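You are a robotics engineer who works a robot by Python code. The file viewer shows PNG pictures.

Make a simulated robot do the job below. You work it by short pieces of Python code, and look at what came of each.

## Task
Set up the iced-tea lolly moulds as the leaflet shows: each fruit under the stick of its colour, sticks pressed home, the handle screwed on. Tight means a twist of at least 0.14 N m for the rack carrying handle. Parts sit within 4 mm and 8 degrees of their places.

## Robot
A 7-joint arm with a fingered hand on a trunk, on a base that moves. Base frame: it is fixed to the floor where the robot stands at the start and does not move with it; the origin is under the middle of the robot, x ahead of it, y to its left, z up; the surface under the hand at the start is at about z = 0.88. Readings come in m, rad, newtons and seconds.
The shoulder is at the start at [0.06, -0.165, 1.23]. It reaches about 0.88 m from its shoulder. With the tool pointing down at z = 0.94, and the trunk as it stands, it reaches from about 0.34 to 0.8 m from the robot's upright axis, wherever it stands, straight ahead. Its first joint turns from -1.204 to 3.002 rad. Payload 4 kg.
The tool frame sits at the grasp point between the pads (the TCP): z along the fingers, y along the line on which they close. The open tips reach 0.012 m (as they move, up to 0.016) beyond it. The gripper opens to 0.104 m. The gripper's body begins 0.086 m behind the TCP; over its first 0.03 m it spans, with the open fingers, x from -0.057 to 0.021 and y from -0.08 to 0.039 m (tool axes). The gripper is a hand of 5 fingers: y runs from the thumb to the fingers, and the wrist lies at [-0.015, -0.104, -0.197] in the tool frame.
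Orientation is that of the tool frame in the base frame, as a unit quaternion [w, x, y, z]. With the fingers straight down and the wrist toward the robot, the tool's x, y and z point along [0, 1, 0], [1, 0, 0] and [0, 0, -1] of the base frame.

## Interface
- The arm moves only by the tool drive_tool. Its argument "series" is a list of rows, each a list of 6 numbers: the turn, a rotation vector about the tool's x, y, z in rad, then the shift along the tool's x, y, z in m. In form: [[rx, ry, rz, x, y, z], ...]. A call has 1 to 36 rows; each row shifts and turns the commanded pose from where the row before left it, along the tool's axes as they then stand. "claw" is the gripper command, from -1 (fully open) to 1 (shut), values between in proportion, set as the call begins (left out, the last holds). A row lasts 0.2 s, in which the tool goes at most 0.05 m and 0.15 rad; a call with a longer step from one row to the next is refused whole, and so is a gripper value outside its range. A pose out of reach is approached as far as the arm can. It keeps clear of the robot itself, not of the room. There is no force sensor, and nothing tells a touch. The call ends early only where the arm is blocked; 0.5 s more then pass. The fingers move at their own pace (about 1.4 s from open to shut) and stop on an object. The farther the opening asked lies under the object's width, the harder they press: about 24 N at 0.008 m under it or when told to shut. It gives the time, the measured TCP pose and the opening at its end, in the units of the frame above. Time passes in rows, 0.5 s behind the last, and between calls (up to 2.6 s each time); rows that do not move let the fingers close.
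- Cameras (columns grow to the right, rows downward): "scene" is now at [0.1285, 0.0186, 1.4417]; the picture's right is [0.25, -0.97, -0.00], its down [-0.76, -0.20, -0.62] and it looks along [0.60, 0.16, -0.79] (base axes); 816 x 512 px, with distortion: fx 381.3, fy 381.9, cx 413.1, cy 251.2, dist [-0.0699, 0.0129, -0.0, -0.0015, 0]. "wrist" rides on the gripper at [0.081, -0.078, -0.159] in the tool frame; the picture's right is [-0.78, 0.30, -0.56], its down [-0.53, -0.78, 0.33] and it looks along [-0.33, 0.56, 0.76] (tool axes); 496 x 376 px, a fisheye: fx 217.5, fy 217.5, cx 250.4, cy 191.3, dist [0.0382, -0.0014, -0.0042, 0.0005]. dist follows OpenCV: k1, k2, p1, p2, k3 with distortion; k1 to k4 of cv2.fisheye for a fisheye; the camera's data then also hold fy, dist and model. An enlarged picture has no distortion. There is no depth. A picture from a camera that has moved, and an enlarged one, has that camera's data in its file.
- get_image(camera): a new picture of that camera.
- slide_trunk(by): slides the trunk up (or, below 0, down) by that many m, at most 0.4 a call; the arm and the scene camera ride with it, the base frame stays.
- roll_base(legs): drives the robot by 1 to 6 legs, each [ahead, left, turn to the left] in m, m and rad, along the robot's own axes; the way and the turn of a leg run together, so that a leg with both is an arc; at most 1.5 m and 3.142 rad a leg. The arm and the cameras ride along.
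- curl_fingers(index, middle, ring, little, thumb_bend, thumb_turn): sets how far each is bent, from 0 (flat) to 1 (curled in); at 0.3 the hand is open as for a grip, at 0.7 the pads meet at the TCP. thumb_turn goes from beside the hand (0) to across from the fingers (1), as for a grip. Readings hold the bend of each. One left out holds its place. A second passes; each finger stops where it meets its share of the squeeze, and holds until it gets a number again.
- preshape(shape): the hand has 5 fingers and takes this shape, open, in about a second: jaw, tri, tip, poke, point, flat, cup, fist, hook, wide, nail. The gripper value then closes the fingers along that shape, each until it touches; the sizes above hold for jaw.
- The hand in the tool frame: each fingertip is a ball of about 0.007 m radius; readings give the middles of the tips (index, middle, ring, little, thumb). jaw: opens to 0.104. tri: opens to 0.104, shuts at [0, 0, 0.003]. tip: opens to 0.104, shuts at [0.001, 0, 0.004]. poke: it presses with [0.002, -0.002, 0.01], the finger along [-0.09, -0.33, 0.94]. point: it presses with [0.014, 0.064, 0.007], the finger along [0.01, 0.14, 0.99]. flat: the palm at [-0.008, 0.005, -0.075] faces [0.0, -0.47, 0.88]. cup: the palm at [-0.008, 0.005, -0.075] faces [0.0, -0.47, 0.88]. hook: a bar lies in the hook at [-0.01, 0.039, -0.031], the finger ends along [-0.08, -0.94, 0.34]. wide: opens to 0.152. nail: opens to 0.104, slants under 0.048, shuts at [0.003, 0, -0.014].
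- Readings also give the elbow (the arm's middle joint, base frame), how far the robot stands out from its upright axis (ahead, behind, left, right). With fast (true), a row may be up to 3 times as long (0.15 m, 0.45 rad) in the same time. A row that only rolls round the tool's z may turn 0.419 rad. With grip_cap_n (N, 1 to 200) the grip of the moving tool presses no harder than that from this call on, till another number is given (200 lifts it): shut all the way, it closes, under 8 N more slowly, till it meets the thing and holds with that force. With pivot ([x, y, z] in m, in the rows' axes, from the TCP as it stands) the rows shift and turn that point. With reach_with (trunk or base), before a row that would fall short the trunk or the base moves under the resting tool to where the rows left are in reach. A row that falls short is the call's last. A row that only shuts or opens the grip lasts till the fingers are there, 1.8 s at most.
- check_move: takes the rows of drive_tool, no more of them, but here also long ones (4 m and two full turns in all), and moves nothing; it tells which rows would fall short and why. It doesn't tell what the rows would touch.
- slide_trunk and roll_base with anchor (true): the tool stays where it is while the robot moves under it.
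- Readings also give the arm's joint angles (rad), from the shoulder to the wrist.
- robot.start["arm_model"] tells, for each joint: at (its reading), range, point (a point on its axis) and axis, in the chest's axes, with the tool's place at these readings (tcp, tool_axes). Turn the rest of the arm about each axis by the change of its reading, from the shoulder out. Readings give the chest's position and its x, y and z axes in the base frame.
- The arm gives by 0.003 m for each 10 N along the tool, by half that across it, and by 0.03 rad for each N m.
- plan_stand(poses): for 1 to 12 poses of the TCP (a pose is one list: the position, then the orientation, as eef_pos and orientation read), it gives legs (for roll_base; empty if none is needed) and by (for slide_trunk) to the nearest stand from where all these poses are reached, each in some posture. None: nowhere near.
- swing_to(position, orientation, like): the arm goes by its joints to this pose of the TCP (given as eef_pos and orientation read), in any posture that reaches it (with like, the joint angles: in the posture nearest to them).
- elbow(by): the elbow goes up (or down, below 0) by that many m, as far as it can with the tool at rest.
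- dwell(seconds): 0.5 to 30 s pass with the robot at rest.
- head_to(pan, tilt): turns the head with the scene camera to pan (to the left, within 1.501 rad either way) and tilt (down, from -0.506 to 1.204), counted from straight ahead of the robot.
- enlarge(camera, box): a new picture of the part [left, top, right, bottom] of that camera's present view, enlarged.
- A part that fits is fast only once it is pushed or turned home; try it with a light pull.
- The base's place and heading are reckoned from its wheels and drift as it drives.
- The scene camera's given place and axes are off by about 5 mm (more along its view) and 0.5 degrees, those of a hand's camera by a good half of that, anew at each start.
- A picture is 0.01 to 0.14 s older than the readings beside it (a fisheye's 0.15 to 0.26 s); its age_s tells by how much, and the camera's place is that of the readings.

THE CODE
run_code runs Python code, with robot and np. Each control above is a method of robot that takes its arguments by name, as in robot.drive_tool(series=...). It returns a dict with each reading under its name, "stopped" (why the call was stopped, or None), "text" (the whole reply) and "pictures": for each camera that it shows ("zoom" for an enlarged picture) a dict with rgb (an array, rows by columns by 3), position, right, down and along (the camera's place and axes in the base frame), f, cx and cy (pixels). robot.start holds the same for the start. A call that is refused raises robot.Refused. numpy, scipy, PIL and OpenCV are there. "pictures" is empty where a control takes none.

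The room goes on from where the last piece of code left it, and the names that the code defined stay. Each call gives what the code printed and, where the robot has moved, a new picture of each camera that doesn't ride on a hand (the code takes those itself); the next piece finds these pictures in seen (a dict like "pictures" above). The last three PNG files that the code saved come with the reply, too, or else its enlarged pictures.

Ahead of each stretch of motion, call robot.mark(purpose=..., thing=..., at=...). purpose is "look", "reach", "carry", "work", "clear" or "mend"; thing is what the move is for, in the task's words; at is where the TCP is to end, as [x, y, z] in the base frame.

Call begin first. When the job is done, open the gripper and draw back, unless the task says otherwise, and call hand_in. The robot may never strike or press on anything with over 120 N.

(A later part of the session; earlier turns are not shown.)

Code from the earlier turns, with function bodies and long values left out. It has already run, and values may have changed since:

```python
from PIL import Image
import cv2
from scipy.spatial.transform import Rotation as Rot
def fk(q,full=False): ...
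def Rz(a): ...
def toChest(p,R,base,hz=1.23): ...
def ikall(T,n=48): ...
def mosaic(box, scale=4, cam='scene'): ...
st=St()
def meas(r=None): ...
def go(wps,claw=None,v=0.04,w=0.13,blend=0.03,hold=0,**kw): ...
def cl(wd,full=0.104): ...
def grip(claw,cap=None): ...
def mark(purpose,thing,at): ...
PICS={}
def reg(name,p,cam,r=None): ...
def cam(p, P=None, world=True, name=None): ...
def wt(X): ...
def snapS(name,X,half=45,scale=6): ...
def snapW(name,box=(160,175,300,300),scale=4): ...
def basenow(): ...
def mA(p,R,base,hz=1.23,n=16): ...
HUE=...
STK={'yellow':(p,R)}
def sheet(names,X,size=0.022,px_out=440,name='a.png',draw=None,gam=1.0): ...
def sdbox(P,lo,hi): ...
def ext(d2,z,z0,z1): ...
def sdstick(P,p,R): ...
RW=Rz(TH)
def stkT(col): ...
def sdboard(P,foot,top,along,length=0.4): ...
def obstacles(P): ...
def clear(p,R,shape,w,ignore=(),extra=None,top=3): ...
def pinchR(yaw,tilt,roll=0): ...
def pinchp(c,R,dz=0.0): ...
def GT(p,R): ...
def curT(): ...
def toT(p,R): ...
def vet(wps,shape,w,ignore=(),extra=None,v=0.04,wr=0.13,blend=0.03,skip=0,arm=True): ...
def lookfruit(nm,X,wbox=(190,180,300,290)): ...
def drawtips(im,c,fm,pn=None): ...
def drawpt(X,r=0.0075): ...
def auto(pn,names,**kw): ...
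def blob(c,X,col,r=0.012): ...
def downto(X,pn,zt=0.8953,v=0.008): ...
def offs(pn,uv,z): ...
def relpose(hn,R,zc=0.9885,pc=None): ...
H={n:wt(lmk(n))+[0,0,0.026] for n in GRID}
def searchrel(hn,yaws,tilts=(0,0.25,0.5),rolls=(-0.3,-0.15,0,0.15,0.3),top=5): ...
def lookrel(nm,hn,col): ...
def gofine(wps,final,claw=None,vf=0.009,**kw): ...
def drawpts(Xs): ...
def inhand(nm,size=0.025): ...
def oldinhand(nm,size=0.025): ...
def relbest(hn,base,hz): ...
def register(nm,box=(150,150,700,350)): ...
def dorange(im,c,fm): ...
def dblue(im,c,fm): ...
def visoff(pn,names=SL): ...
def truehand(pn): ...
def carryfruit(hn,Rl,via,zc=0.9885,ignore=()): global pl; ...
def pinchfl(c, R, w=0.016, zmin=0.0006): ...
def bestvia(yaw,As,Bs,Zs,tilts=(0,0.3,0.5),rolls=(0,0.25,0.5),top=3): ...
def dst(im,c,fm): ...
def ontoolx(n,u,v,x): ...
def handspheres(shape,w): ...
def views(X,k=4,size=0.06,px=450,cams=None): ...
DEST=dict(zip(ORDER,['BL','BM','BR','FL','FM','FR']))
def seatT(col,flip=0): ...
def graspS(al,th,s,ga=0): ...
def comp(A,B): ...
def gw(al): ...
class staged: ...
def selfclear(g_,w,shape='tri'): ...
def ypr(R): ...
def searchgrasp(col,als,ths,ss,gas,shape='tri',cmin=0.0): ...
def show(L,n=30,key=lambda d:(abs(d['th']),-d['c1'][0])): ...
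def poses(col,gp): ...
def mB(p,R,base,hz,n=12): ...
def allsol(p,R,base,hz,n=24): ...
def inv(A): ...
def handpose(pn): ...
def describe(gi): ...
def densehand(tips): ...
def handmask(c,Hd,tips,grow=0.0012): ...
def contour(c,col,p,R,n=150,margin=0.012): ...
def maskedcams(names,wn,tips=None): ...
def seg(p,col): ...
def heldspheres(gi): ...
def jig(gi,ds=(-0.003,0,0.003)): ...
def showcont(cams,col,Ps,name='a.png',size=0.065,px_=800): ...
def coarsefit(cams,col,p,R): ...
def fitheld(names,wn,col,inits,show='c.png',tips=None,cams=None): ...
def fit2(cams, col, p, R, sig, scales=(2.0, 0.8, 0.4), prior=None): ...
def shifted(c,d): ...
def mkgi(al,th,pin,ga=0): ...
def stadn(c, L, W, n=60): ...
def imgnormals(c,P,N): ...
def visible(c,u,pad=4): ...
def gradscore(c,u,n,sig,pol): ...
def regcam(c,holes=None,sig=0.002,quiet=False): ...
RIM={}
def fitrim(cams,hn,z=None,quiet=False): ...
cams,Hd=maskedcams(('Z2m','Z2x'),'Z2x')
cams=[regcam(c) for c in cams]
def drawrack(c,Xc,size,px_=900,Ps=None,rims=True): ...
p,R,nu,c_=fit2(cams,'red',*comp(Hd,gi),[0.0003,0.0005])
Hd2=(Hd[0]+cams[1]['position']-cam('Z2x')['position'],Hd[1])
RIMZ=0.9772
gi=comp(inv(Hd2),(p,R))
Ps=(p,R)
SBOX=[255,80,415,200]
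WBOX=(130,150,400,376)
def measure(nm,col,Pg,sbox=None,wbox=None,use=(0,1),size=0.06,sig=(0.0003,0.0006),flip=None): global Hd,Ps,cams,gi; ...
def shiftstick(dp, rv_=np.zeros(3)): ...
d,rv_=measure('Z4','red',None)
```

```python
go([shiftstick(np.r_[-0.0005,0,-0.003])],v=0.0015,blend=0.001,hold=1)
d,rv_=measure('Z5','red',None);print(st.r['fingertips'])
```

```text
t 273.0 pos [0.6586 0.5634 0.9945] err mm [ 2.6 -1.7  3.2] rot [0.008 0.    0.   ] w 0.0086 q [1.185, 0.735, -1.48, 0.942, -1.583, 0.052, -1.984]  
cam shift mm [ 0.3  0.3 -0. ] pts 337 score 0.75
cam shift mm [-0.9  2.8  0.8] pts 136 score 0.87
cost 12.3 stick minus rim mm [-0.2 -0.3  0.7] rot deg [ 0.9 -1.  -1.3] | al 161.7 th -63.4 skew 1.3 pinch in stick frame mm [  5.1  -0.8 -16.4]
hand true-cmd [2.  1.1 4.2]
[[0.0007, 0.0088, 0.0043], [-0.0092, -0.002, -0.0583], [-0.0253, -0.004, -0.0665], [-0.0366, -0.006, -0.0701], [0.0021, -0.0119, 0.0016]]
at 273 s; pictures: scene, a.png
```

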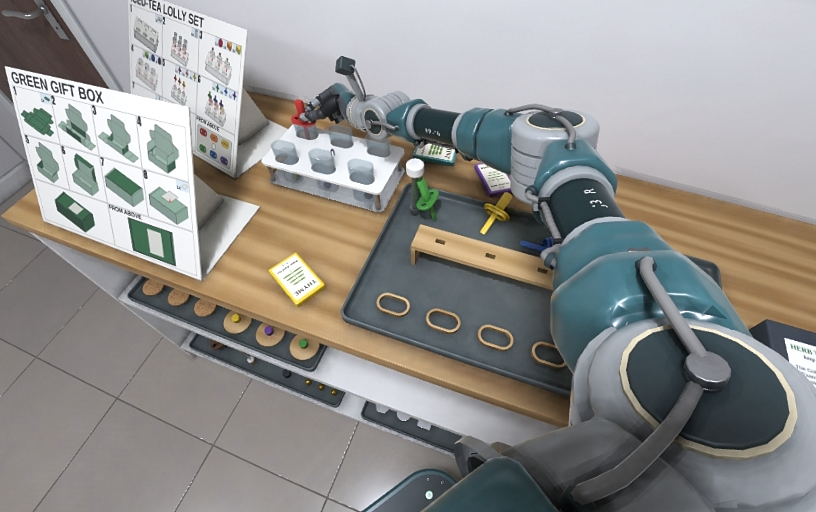

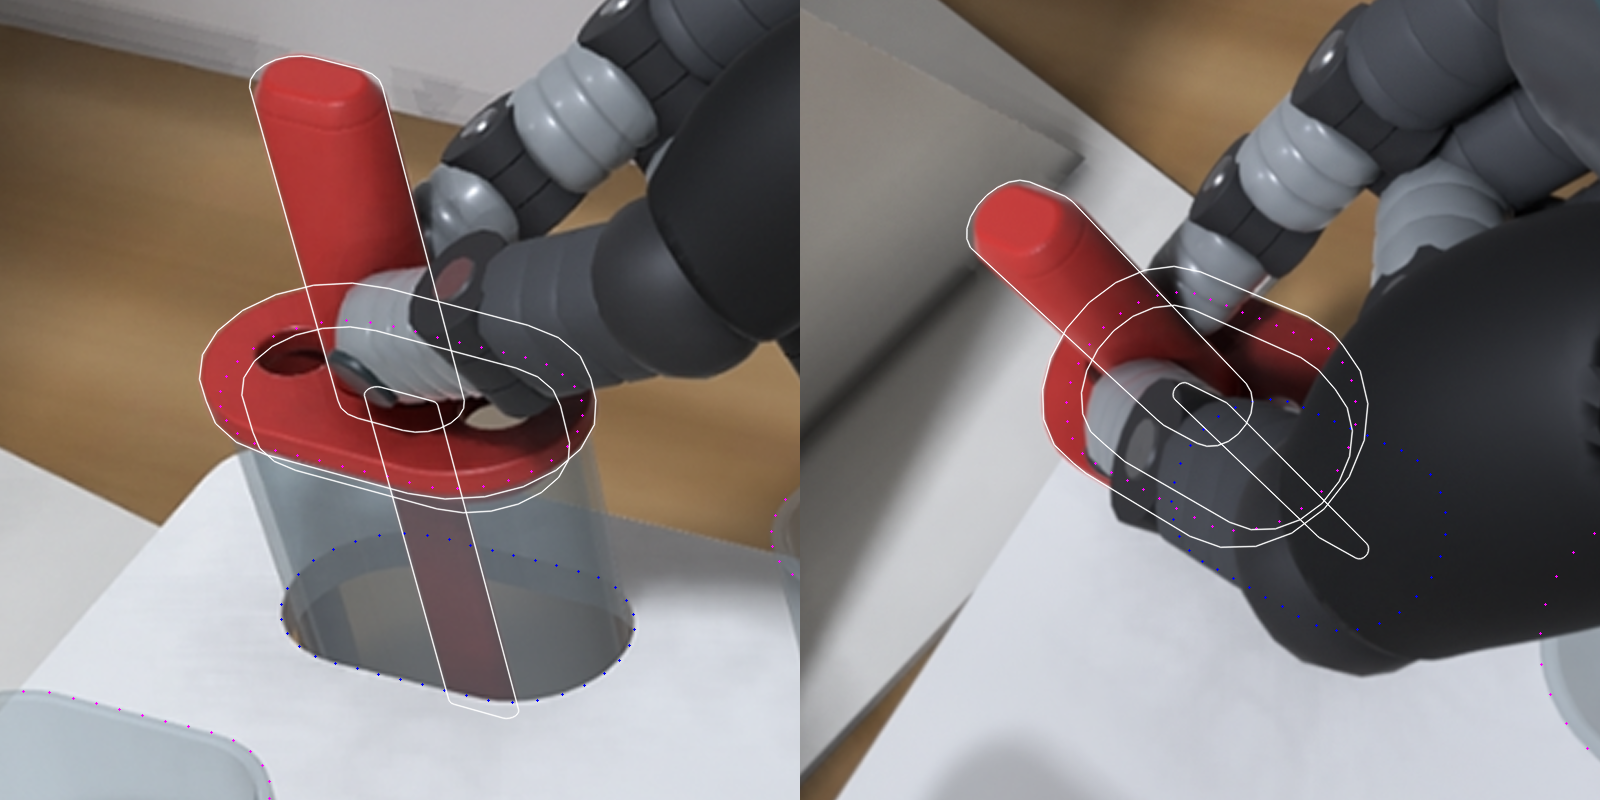

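```python
go([shiftstick(np.r_[0,0,-0.0035])],v=0.0015,blend=0.001,hold=1)
d,rv_=measure('Z6','red',None);print(st.r['fingertips'])
Image.fromarray(PICS['Z6']['rgb']).save('b.png')
```

```text
t 274.2 pos [0.6587 0.5649 0.9922] err mm [ 2.7 -0.2  4.4] rot [ 0.01  -0.001  0.001] w 0.0087 q [1.159, 0.73, -1.431, 0.934, -1.518, 0.065, -2.084]  
cam shift mm [0.2 0.4 0. ] pts 333 score 0.75
cam shift mm [1.  1.5 0.9] pts 134 score 0.85
cost 13.4 stick minus rim mm [0.3 0.2 0.3] rot deg [ 0.8 -0.7 -1.1] | al 161.8 th -63.6 skew 0.9 pinch in stick frame mm [  6.5  -1.  -14.8]
hand true-cmd [2.8 0.1 5.8]
[[0.0018, 0.0075, 0.0041], [-0.0092, -0.002, -0.0583], [-0.0253, -0.004, -0.0665], [-0.0366, -0.006, -0.0701], [0.0033, -0.0125, 0.0017]]
at 274 s; pictures: scene, a.png, b.png
```

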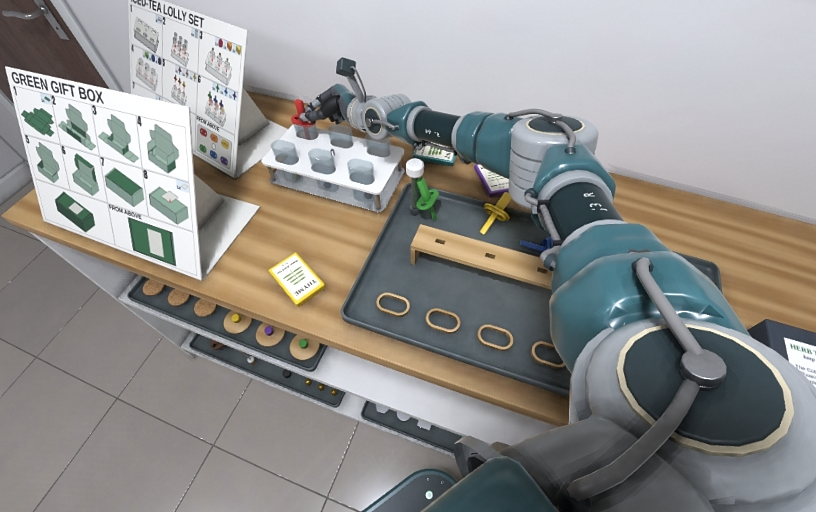

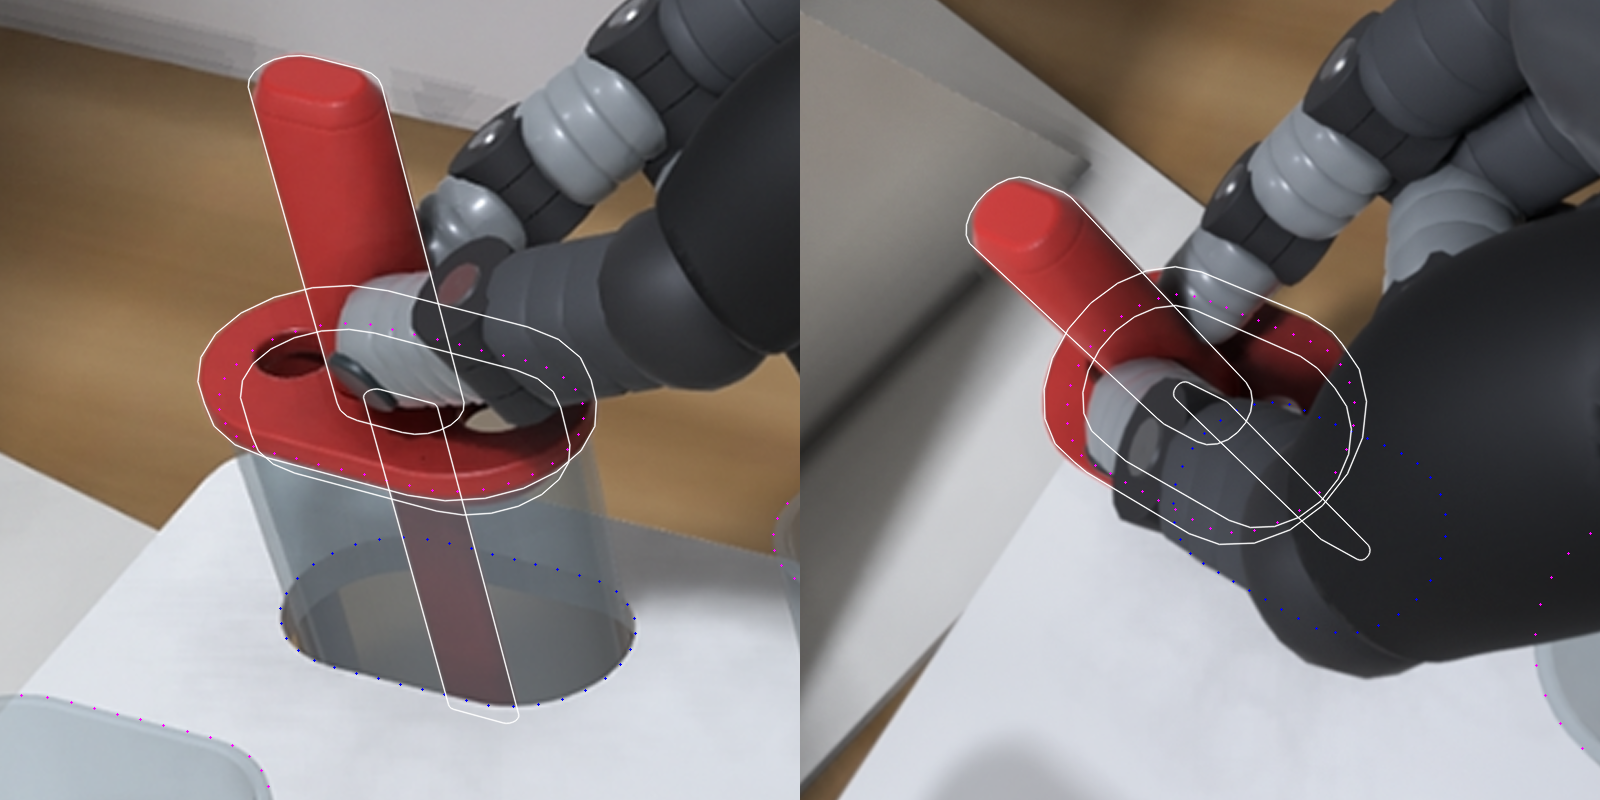

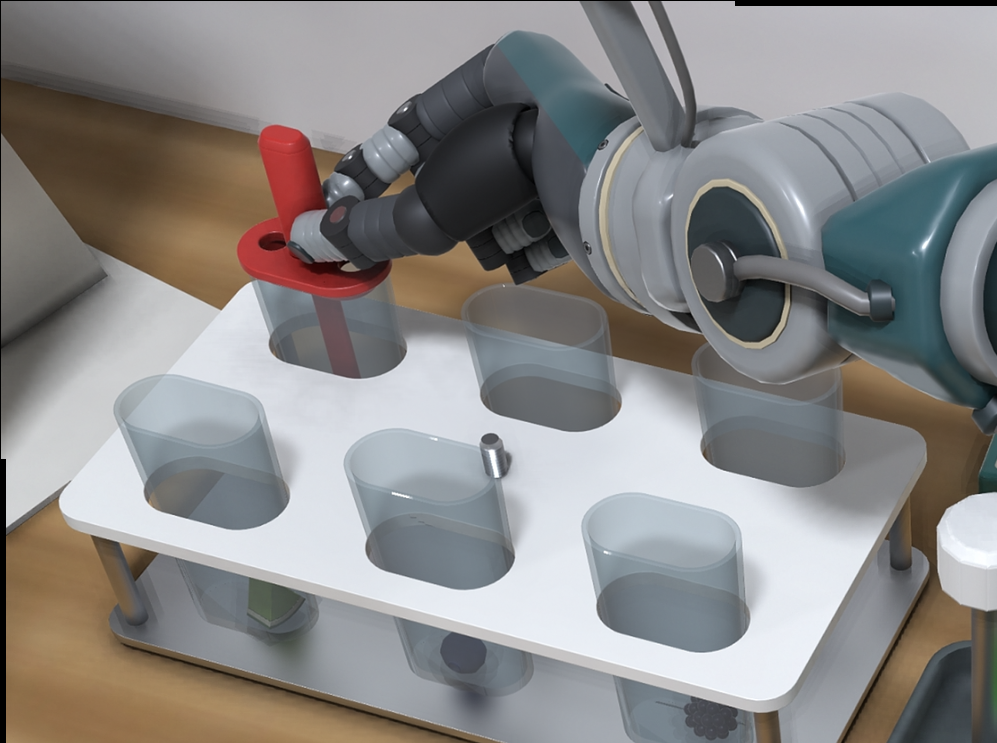

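```python
go([shiftstick(np.r_[0,0,0.011])],v=0.004,blend=0.001)
d,rv_=measure('Z7','red',None);print(st.r['fingertips'])
def pair(a,b,X,size=0.05,px=700,gam=1.0): Image.fromarray(np.hstack([sheet((n,),X,size,px,gam=gam) for n in (a,b)])).save('b.png')
pair('Z6','Z7',RIM['BL']-[0,0,0.01])
```

```text
t 275.4 pos [0.659  0.5654 0.9984] err mm [ 3.   0.3 -0.4] rot [-0.001  0.005  0.003] w 0.0085 q [1.171, 0.737, -1.435, 0.951, -1.641, 0.084, -1.958]  
cam shift mm [0.1 0.3 0.2] pts 345 score 0.75
cam shift mm [-0.7  1.  -0.9] pts 132 score 0.88
cost 12.7 stick minus rim mm [0.4 1.5 3.7] rot deg [ 0.8 -0.8  3.3] | al 166.1 th -63.1 skew 1.2 pinch in stick frame mm [  6.5  -0.7 -15.8]
hand true-cmd [ 3.   1.5 -0.9]
[[0.001, 0.0098, 0.004], [-0.0092, -0.002, -0.0583], [-0.0253, -0.004, -0.0665], [-0.0366, -0.006, -0.0701], [0.0019, -0.0113, 0.0024]]
at 275 s; pictures: scene, a.png, b.png
```

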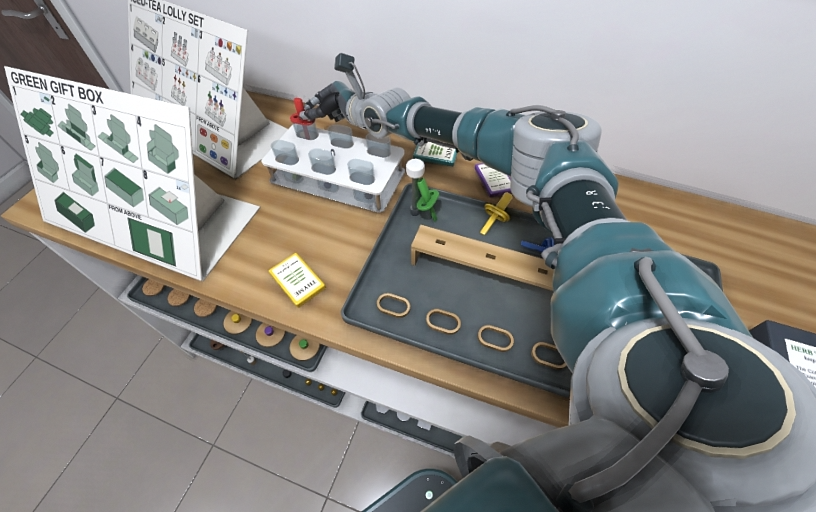

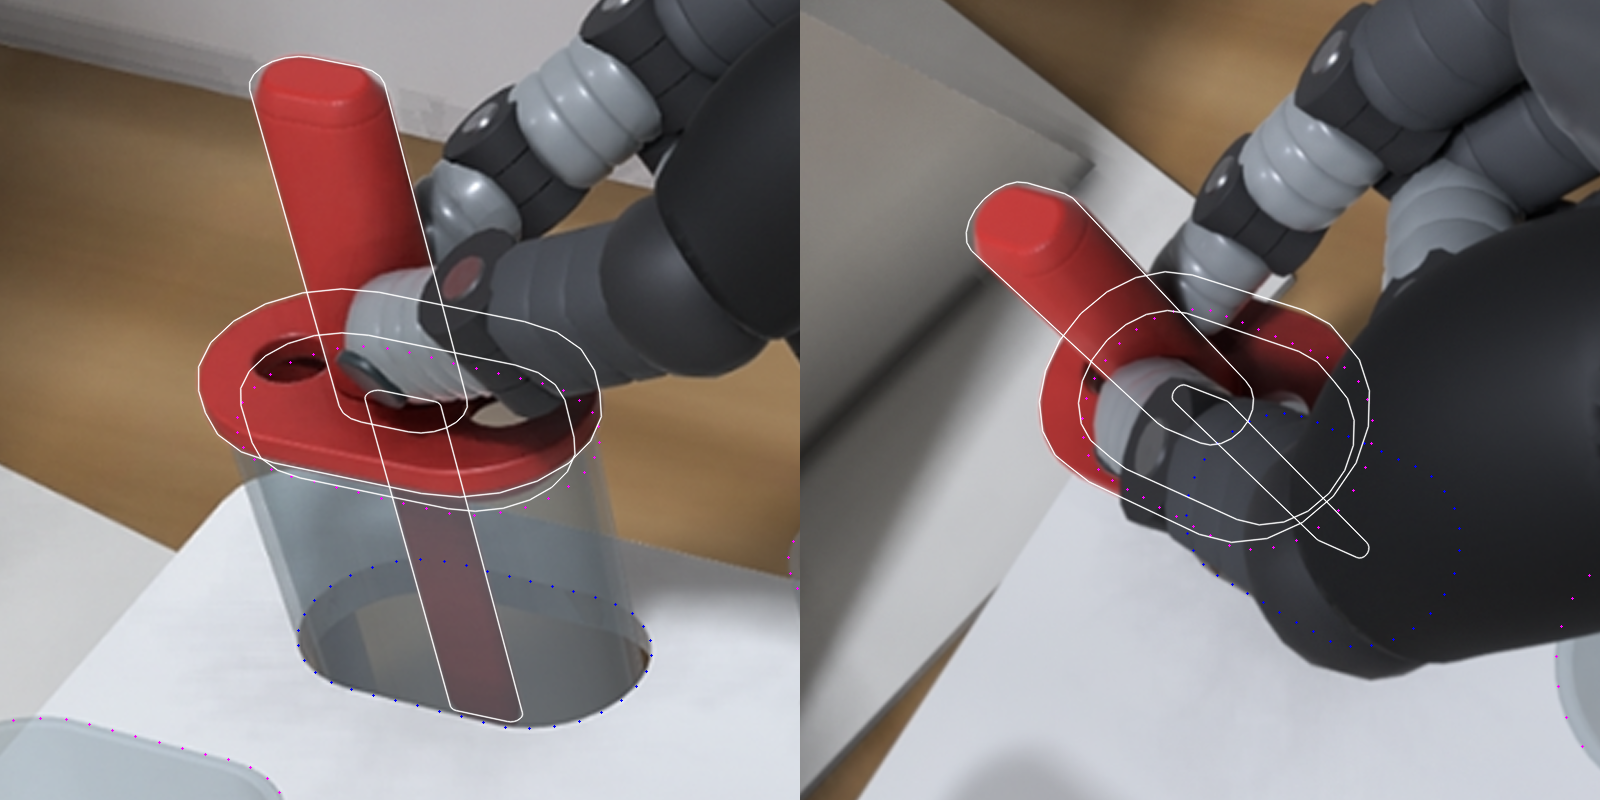

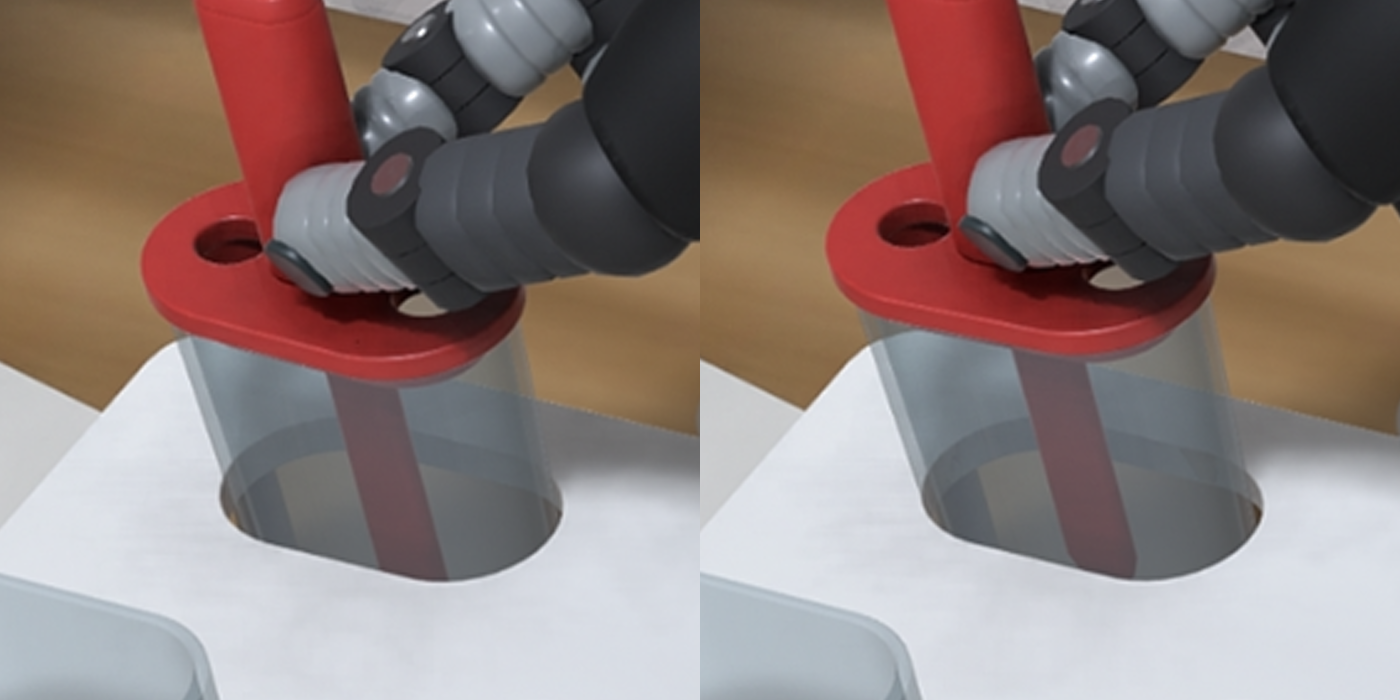

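```python
def enh(im):
    lab=cv2.cvtColor(im,cv2.COLOR_RGB2LAB);lab[...,0]=cv2.createCLAHE(3.0,(3,3)).apply(lab[...,0]);return cv2.cvtColor(lab,cv2.COLOR_LAB2RGB)
Image.fromarray(np.hstack([enh(sheet((n,),RIM['BL']-[0,0,0.008],0.036,600)) for n in ('Z3','Z6','Z7')])).save('b.png')
```

```text
at 275 s; pictures: b.png
```

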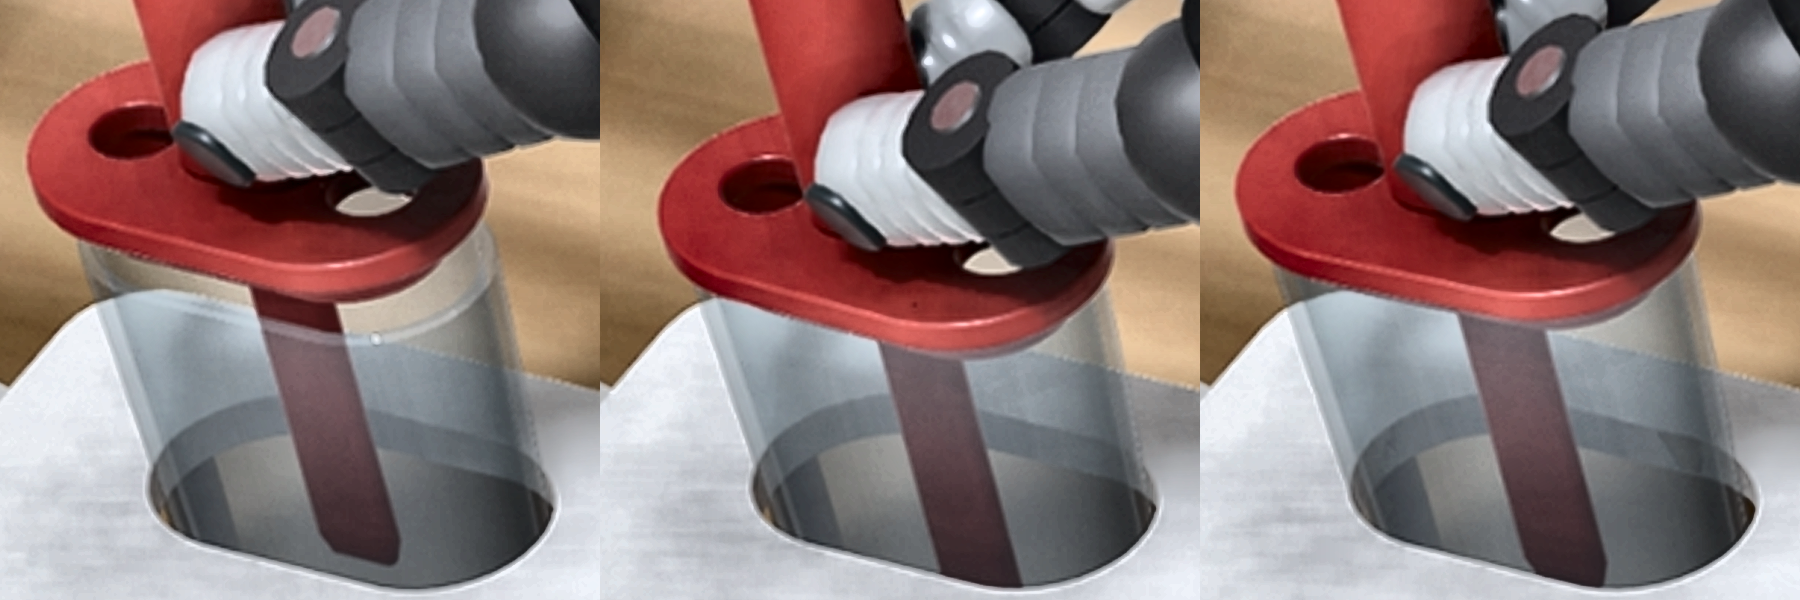

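```python
go([shiftstick(np.r_[-0.0003,-0.0012,-0.0062],np.r_[0,0,-np.radians(2.5)])],v=0.003,w=0.03,blend=0.001)
mark('clear','red stick',GT(curT()[0]+[0,-0.03,0.06],curT()[1])[0])
grip(cl(0.034),cap=12)
d,rv_=measure('Z8','red',comp(handpose('Z7w'),(gi[0],gi[1])) if False else (np.r_[RIM['BL'][:2],RIMZ],Ps[1]))
STK['red']=Ps
```

```text
t 276.7 pos [0.6577 0.5643 0.9954] err mm [2.2 0.6 2.8] rot [ 0.004  0.001 -0.005] w 0.0085 q [1.011, 0.712, -1.119, 0.997, -2.178, 0.19, -1.625]  
t 278.4 pos [0.6581 0.564  0.9958] err mm [2.6 0.3 3.2] rot [-0.006 -0.003 -0.002] w 0.0313 q [1.018, 0.712, -1.124, 0.995, -2.178, 0.201, -1.628]  
bend [0.56, 0.93, 0.96, 0.94, 0.58, 1.0] tips [[-0.0006, 0.0237, 0.0043], [-0.0089, -0.004, -0.0481], [-0.0254, -0.0075, -0.0561], [-0.0363, -0.0082, -0.0589], [-0.0001, -0.0245, 0.0027]]
cam shift mm [0.  0.1 0.3] pts 326 score 0.73
cam shift mm [-0.9  1.   3.2] pts 135 score 0.87
cost 5.7 stick minus rim mm [-0.   1.4  0.6] rot deg [ 0.7 -0.9  2. ] | al 167.6 th -62.9 skew 1.0 pinch in stick frame mm [  8.5  -0.4 -16.7]
hand true-cmd [2.8 0.6 3.1]
at 278 s; pictures: scene, a.png
```

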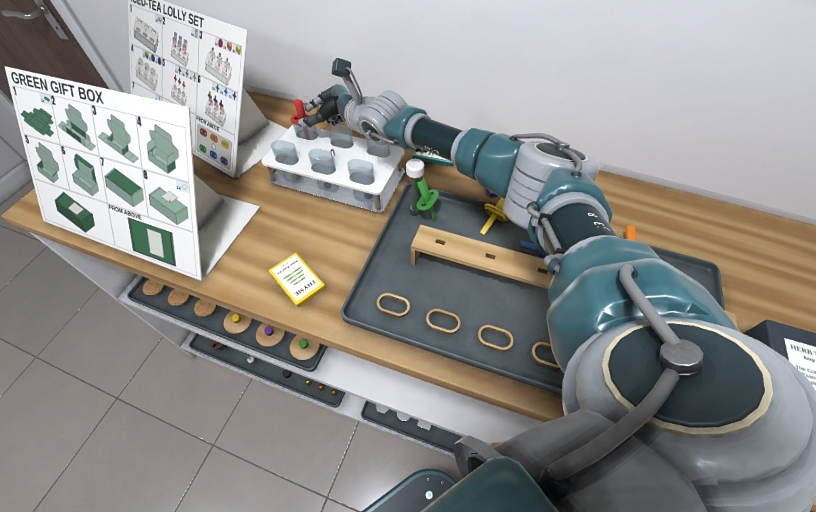

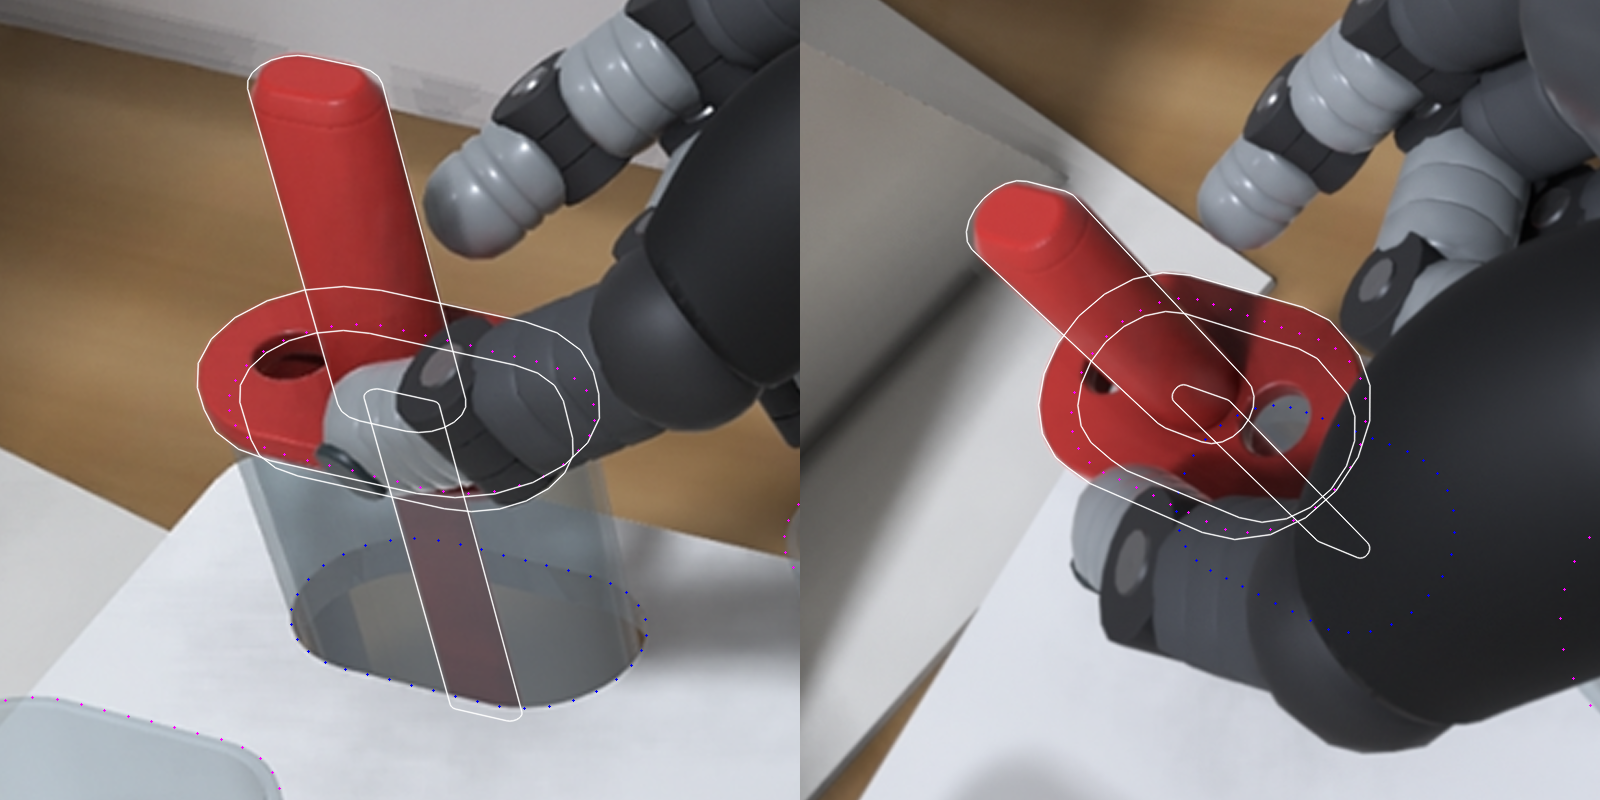

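```python
HUE['orange']=(24,11,0.62)
cs=[cam(n) for n in ('P1w','P1','MS1','I0w')]
p,R,nu,c_=fit2(cs,'orange',*STK['orange'],[0.001,0.0007,0.0007,0.0015]);print(wt(p),wt(R[:,2]),wt(R[:,0]),(nu*1000).round(1))
showcont([shifted(c,d_) for c,d_ in zip(cs,nu)],'orange',(p,R),'c.png',px_=450)
Po=(p,R)
```

```text
[ 0.6728 -0.203   0.9017] [-0.9381 -0.2006 -0.2824] [-0.215   0.9764  0.0204] [[-0.4 -0.2  0. ]
 [ 0.1  0.1 -0.1]
 [ 0.   0.1  0.1]
 [ 0.4 -0.3 -0.1]]
at 278 s; pictures: c.png
```

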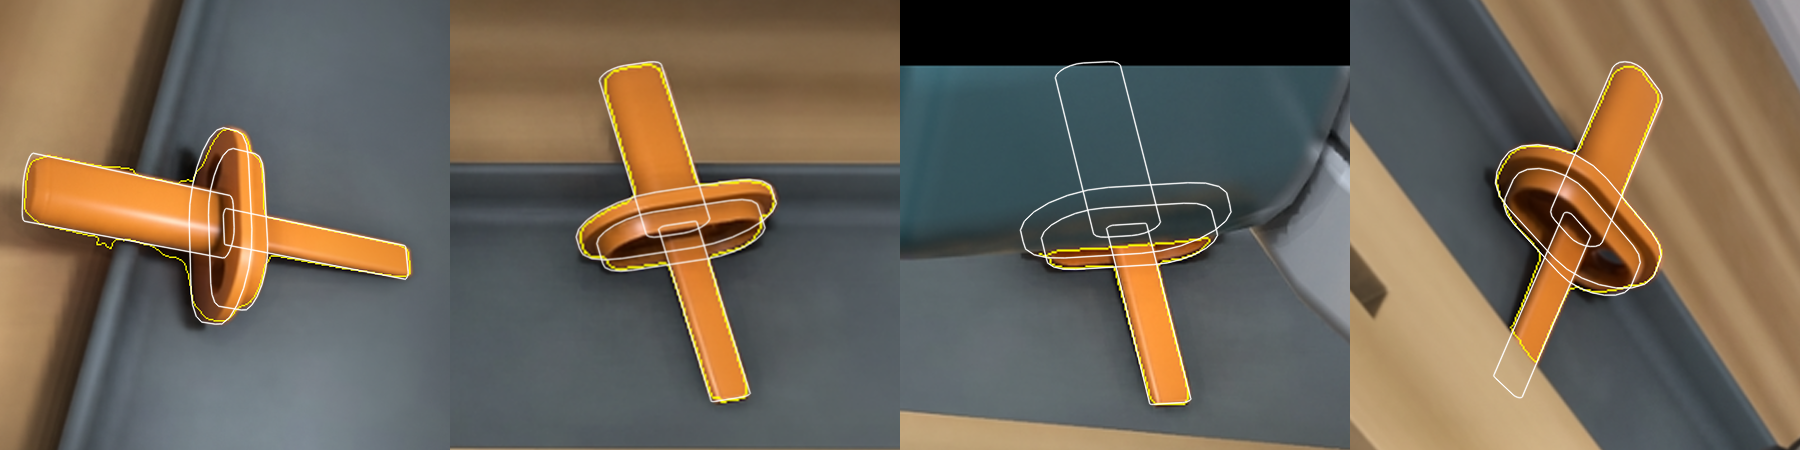

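```python
def flat(P):
    p,R=P;z=R[:,2];x=np.cross([0,0,1],z);x/=np.linalg.norm(x);x*=np.sign(x@R[:,0]);return p,np.stack([x,np.cross(z,x),z],1)
STK['orange']=flat(Po)
B=basenow();hz=st.r['chest position'][2]
for th in (50,56,62,68):
    pk,plc=poses('orange',(270,th,0.023,0,0));print(th,ypr(pk[1]),mA(*pk,B,hz,24),mA(pk[0]+[0,0,0.04],pk[1],B,hz,24)[0],clear(*pk,'tip',0.032,top=2))
def fkT(q,B=None,hz=None):
    B=B or basenow();hz=hz or st.r['chest position'][2];T,P,A=fk(q,True);Rb=Rz(B[2]);o=np.array([B[0],B[1],hz]);return o+Rb@T[:3,3],Rb@T[:3,:3],o+P@Rb.T
qn=np.array(st.r['joint angles']);print(fkT(qn)[0],curT()[0],st.r['chest position'],st.r['robot x, y, heading'])
```

```text
50 (102, 24, 0) (-1, None) 0.24 [(2.7, 'rim', 'thumb'), (6.0, 'orange stick', 'thumb')]
56 (102, 18, 0) (0.42, array([ 0.7704,  1.4786, -1.5675,  0.6107, -0.3842,  1.5842,  1.2419])) -1 [(2.7, 'rim', 'thumb'), (6.0, 'orange stick', 'thumb')]
62 (102, 12, 0) (0.59, array([ 0.7403,  1.5843, -1.564 ,  0.7996, -0.3361,  1.4218,  1.1896])) 0.56 [(2.7, 'rim', 'thumb'), (6.0, 'orange stick', 'thumb')]
68 (102, 6, 0) (0.73, array([ 0.7681,  1.6676, -1.6171,  0.9454, -0.2872,  1.2791,  1.1177])) 0.7 [(2.7, 'rim', 'thumb'), (6.0, 'orange stick', 'thumb')]
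[0.7141 0.4786 0.9998] [0.719  0.4848 0.9926] [0.0489, -0.0147, 1.2675] [0.0426, -0.0178, 1.058]
at 278 s; pictures: none, as the robot has not moved
```

```python
def nearsol(p,R,qref,n=48,wts=(1,1,1,1,1,1,1),mmin=0.1):
    o=[x for x in ikall(toChest(p,R,basenow(),st.r['chest position'][2]),n) if x[1]>mmin]
    return min(o,key=lambda x:(((x[0]-qref)*wts)**2).sum())[0]
def jointpath(A,qa,Bp,qb,n=8,lift=0.0):
    fa=fkT(qa);fb=fkT(qb);out=[]
    for t in np.linspace(0,1,n+1)[1:-1]:
        p,R,_=fkT(qa+(qb-qa)*t);dp=(1-t)*(A[0]-fa[0])+t*(Bp[0]-fb[0]);out.append((p+dp+[0,0,lift*np.sin(np.pi*t)],R))
    return out
gp=(270,62,0.024,0,0);(pg,Rg),plc=poses('orange',gp)
p0,R0=curT();A=(p0+[0.005,-0.035,0.075],R0);Bq=(pg+[-0.01,0.01,0.085],Rg)
qa=nearsol(*A,np.array([1.2,0.8,-1.4,1.1,-1.9,0.25,-1.7]));qb=nearsol(*Bq,np.array([1.0,1.6,-1.7,0.8,-0.3,1.5,1.2]));print(qa,qb)
JP=jointpath(A,qa,Bq,qb,8)
for p_,R_ in JP: print(p_.round(3),ypr(R_),clear(p_,R_,'tip',0.032,top=1))
```

```text
[ 1.156   0.8724 -1.2509  1.1652 -2.0945  0.2695 -1.5569] [ 0.8741  1.7676 -1.4343  1.0281 -0.5237  1.4688  1.3974]
[0.78  0.37  1.022] (-54, 54, 55) [(35.5, 'mould BR', 'little')]
[0.821 0.279 0.981] (-87, 31, 70) [(45.7, 'mint', 'ring')]
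[0.843 0.179 0.946] (-113, 7, 69) [(20.2, 'mint', 'index')]
[0.841 0.079 0.921] (-140, -11, 58) [(0.7, 'rosemary', 'index')]
[ 0.818 -0.014  0.911] (-173, -20, 40) [(3.7, 'floor', 'index')]
[ 0.778 -0.091  0.92 ] (154, -17, 21) [(17.7, 'floor', 'index')]
[ 0.731 -0.148  0.949] (125, -5, 7) [(38.4, 'orange stick', 'thumb')]
at 278 s; pictures: none, as the robot has not moved
```

```python
for yaw,As,Bs in ((-50,(0.66,0.72),(0.3,)),(-120,(0.6,0.68),(0.12,)),(-190,(0.6,0.66),(-0.04,))):
    print(yaw)
    for r in bestvia(yaw,As,Bs,(1.06,),tilts=(0,0.3,0.6),rolls=(0.2,0.5,0.75)): print('  ',r)
```

```text
-50
   (0.88, 0.72, 0.3, 1.06, 0.6, 0.75, [1.57, 1.17, -1.69, 1.51, -1.85, 0.91, -0.91])
   (0.79, 0.66, 0.3, 1.06, 0.3, 0.75, [1.64, 1.09, -1.69, 1.5, -1.64, 1.22, -0.91])
   (0.77, 0.72, 0.3, 1.06, 0.3, 0.75, [1.57, 1.02, -1.6, 1.23, -1.6, 1.23, -1.12])
-120
   (0.54, 0.68, 0.12, 1.06, 0, 0.75, [1.77, 1.44, -1.77, 1.75, -1.57, 1.46, 0.2])
   (0.5, 0.68, 0.12, 1.06, 0.3, 0.75, [1.92, 1.39, -1.99, 1.9, -1.85, 1.51, 0.4])
   (0.39, 0.68, 0.12, 1.06, 0.6, 0.75, [1.93, 1.3, -2.11, 2.01, -2.12, 1.61, 0.59])
-190
   (0.49, 0.66, -0.04, 1.06, 0, 0.75, [0.13, 2.08, -0.54, 1.96, -1.31, 1.03, 1.29])
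   (0.48, 0.6, -0.04, 1.06, 0, 0.5, [0.23, 2.08, -0.6, 1.99, -1.05, 1.15, 1.16])
   (0.33, 0.6, -0.04, 1.06, 0, 0.75, [0.23, 2.15, -0.62, 2.18, -1.36, 0.98, 1.45])
at 278 s; pictures: none, as the robot has not moved
```

```python
pre=pg-Rg[:,2]*0.028
wps=[GT(p0+[0.006,-0.022,0.035],R0),GT(p0+[0.0,-0.06,0.085],pinchR(np.radians(5),1.0,0.1)),GT([0.72,0.29,1.075],pinchR(np.radians(-50),0.5,0.65)),GT([0.69,0.1,1.05],pinchR(np.radians(-120),0.0,0.65)),GT([0.67,-0.06,1.03],pinchR(np.radians(-190),-0.05,0.4)),GT(pg+[0,0.02,0.085],pinchR(np.radians(-250),0.15,0.05)),GT(pg-Rg[:,2]*0.05,Rg)]
ok=vet(wps+[GT(pre,Rg),GT(pg,Rg)],'tip',0.032,wr=0.145,v=0.045)
if ok:
    mark('reach','orange stick',GT(pg,Rg)[0])
    gofine(wps,[GT(pre,Rg)],claw=cl(0.032),w=0.145,v=0.045)
    snapS('a1',STK['orange'][0],half=42);snapW('a1w',(150,150,330,320),4)
    cs,Hd=maskedcams(('a1','a1w'),'a1w')
    p,R,nu,c_=fit2(cs,'orange',*STK['orange'],[0.0005,0.002]);print(wt(p),wt(R[:,2]),wt(R[:,0]),(nu*1000).round(1))
    showcont([shifted(c,d_) for c,d_ in zip(cs,nu)],'orange',(p,R),'c.png')
```

```text
37 rows; least clearances [((3.0, 'rim', 'thumb'), 36), ((13.0, 'orange stick', 'thumb'), 35), ((13.4, 'mould BM', 'little'), 0)]
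every row is in reach

t 286.3 pos [ 0.72   -0.1172  0.9616] err mm [-1.2 -3.6  1.2] rot [ 0.003 -0.001 -0.   ] w 0.0301 q [0.752, 1.695, -1.456, 0.904, -0.419, 1.456, 1.274]  
t 288.0 pos [ 0.7161 -0.1169  0.9412] err mm [-0.9 -1.9  2.3] rot [ 0.003 -0.001  0.002] w 0.0301 q [0.728, 1.676, -1.496, 0.902, -0.374, 1.417, 1.234]  
[ 0.671  -0.2026  0.9034] [-0.9356 -0.2025 -0.2891] [-0.2224  0.9742  0.0373] [[ 0.   0.  -0. ]
 [-0.1 -0.3  0.3]]
at 288 s; pictures: scene, c.png
```

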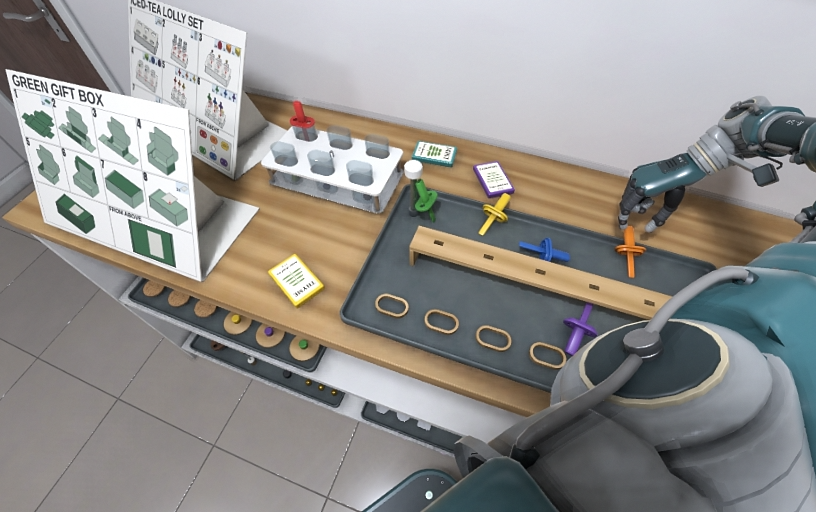

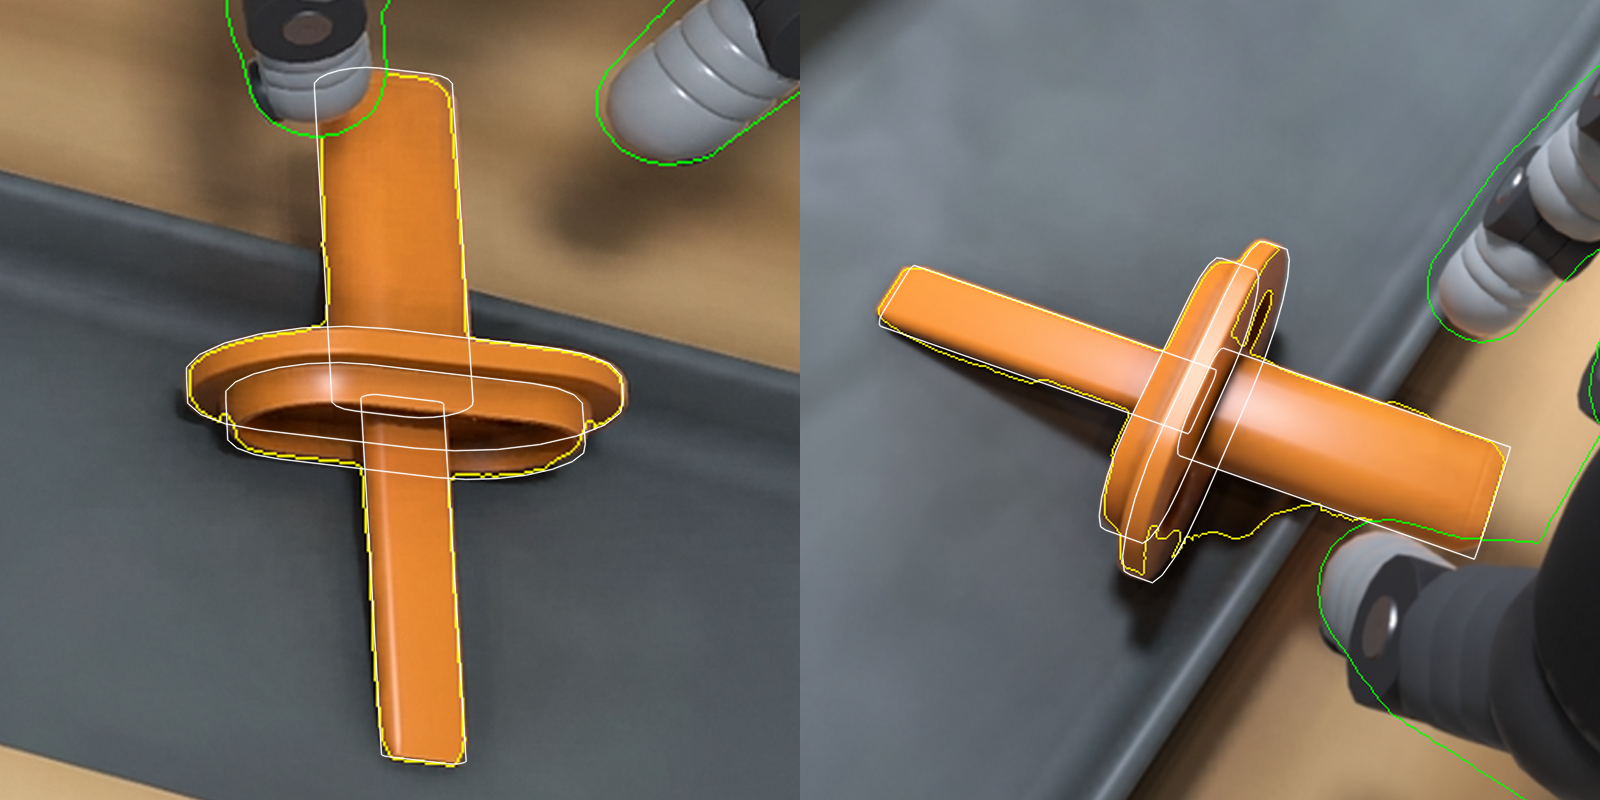

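```python
STK['orange']=flat((np.r_[p[:2],0.903],R))
(pg,Rg),plc=poses('orange',gp);err=wt(Hd[0]-nu[1])-curT()[0];print('true-cmd',err)
tgt=pg-err*0.7
go([GT(tgt-Rg[:,2]*0.014,Rg),GT(tgt,Rg)],v=0.008,blend=0.002)
def atgrip(nm,col,P0=None,sig=(0.0004,0.002),size=0.045):
    global cs,Hd,gi,Ps
    P0=P0 or STK[col];Xg=P0[0]-P0[1][:,2]*0.01
    snapS(nm,Xg,half=42);snapW(nm+'w',(150,150,330,320),4);cs,Hd=maskedcams((nm,nm+'w'),nm+'w')
    zf=P0[0][2]
    p,R,nu,c_=fit2(cs,col,*P0,list(sig),scales=(1.0,0.4));Ps=(p,R);gi=comp(inv(Hd),(p+nu[1],R))
    tips=np.array(st.r['fingertips'])[[0,4]];T_=(tips-gi[0])@gi[1]
    print('cost',round(c_,1),wt(p),describe(gi),'tips in stick frame',(T_*1000).round(1).tolist(),'nu',(nu[1]*1000).round(1))
    showcont([shifted(c,d_) for c,d_ in zip(cs,nu)],col,(p,R),'c.png')
atgrip('a2','orange')
reg('a2r',mosaic(SBOX,6),'scene');c=cam('a2r');c['cols']=('red',);c=regcam(c)
for hn in ('BM','BR','FL','FM','FR'): RIM[hn]=fitrim([c],hn)
```

```text
true-cmd [-0.0011 -0.0016  0.0023]
t 289.3 pos [ 0.7079 -0.1163  0.9145] err mm [-2.4 -0.9  3.2] rot [ 0.001  0.004 -0.001] w 0.0299 q [0.691, 1.646, -1.545, 0.906, -0.309, 1.365, 1.182]  
cost 14.4 [ 0.6719 -0.2031  0.9025] al 271.4 th 61.5 skew -0.0 pinch in stick frame mm [  1.4  -1.8 -22.9] tips in stick frame [[26.1, -0.6, -22.5], [-20.7, -3.1, -22.3]] nu [-0.1  0.6  0.3]
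cam shift mm [ 0.4  0.5 -0. ] pts 360 score 0.77
BM rim minus hole mm [0.6 1.1] score 0.64 1
BR rim minus hole mm [-0.1 -0.5] score 0.69 1
FL rim minus hole mm [-0.3 -0.2] score 0.77 1
FM rim minus hole mm [1.2 0.2] score 0.8 1
FR rim minus hole mm [-0.5 -0.3] score 0.74 1
at 289 s; pictures: scene, c.png
```

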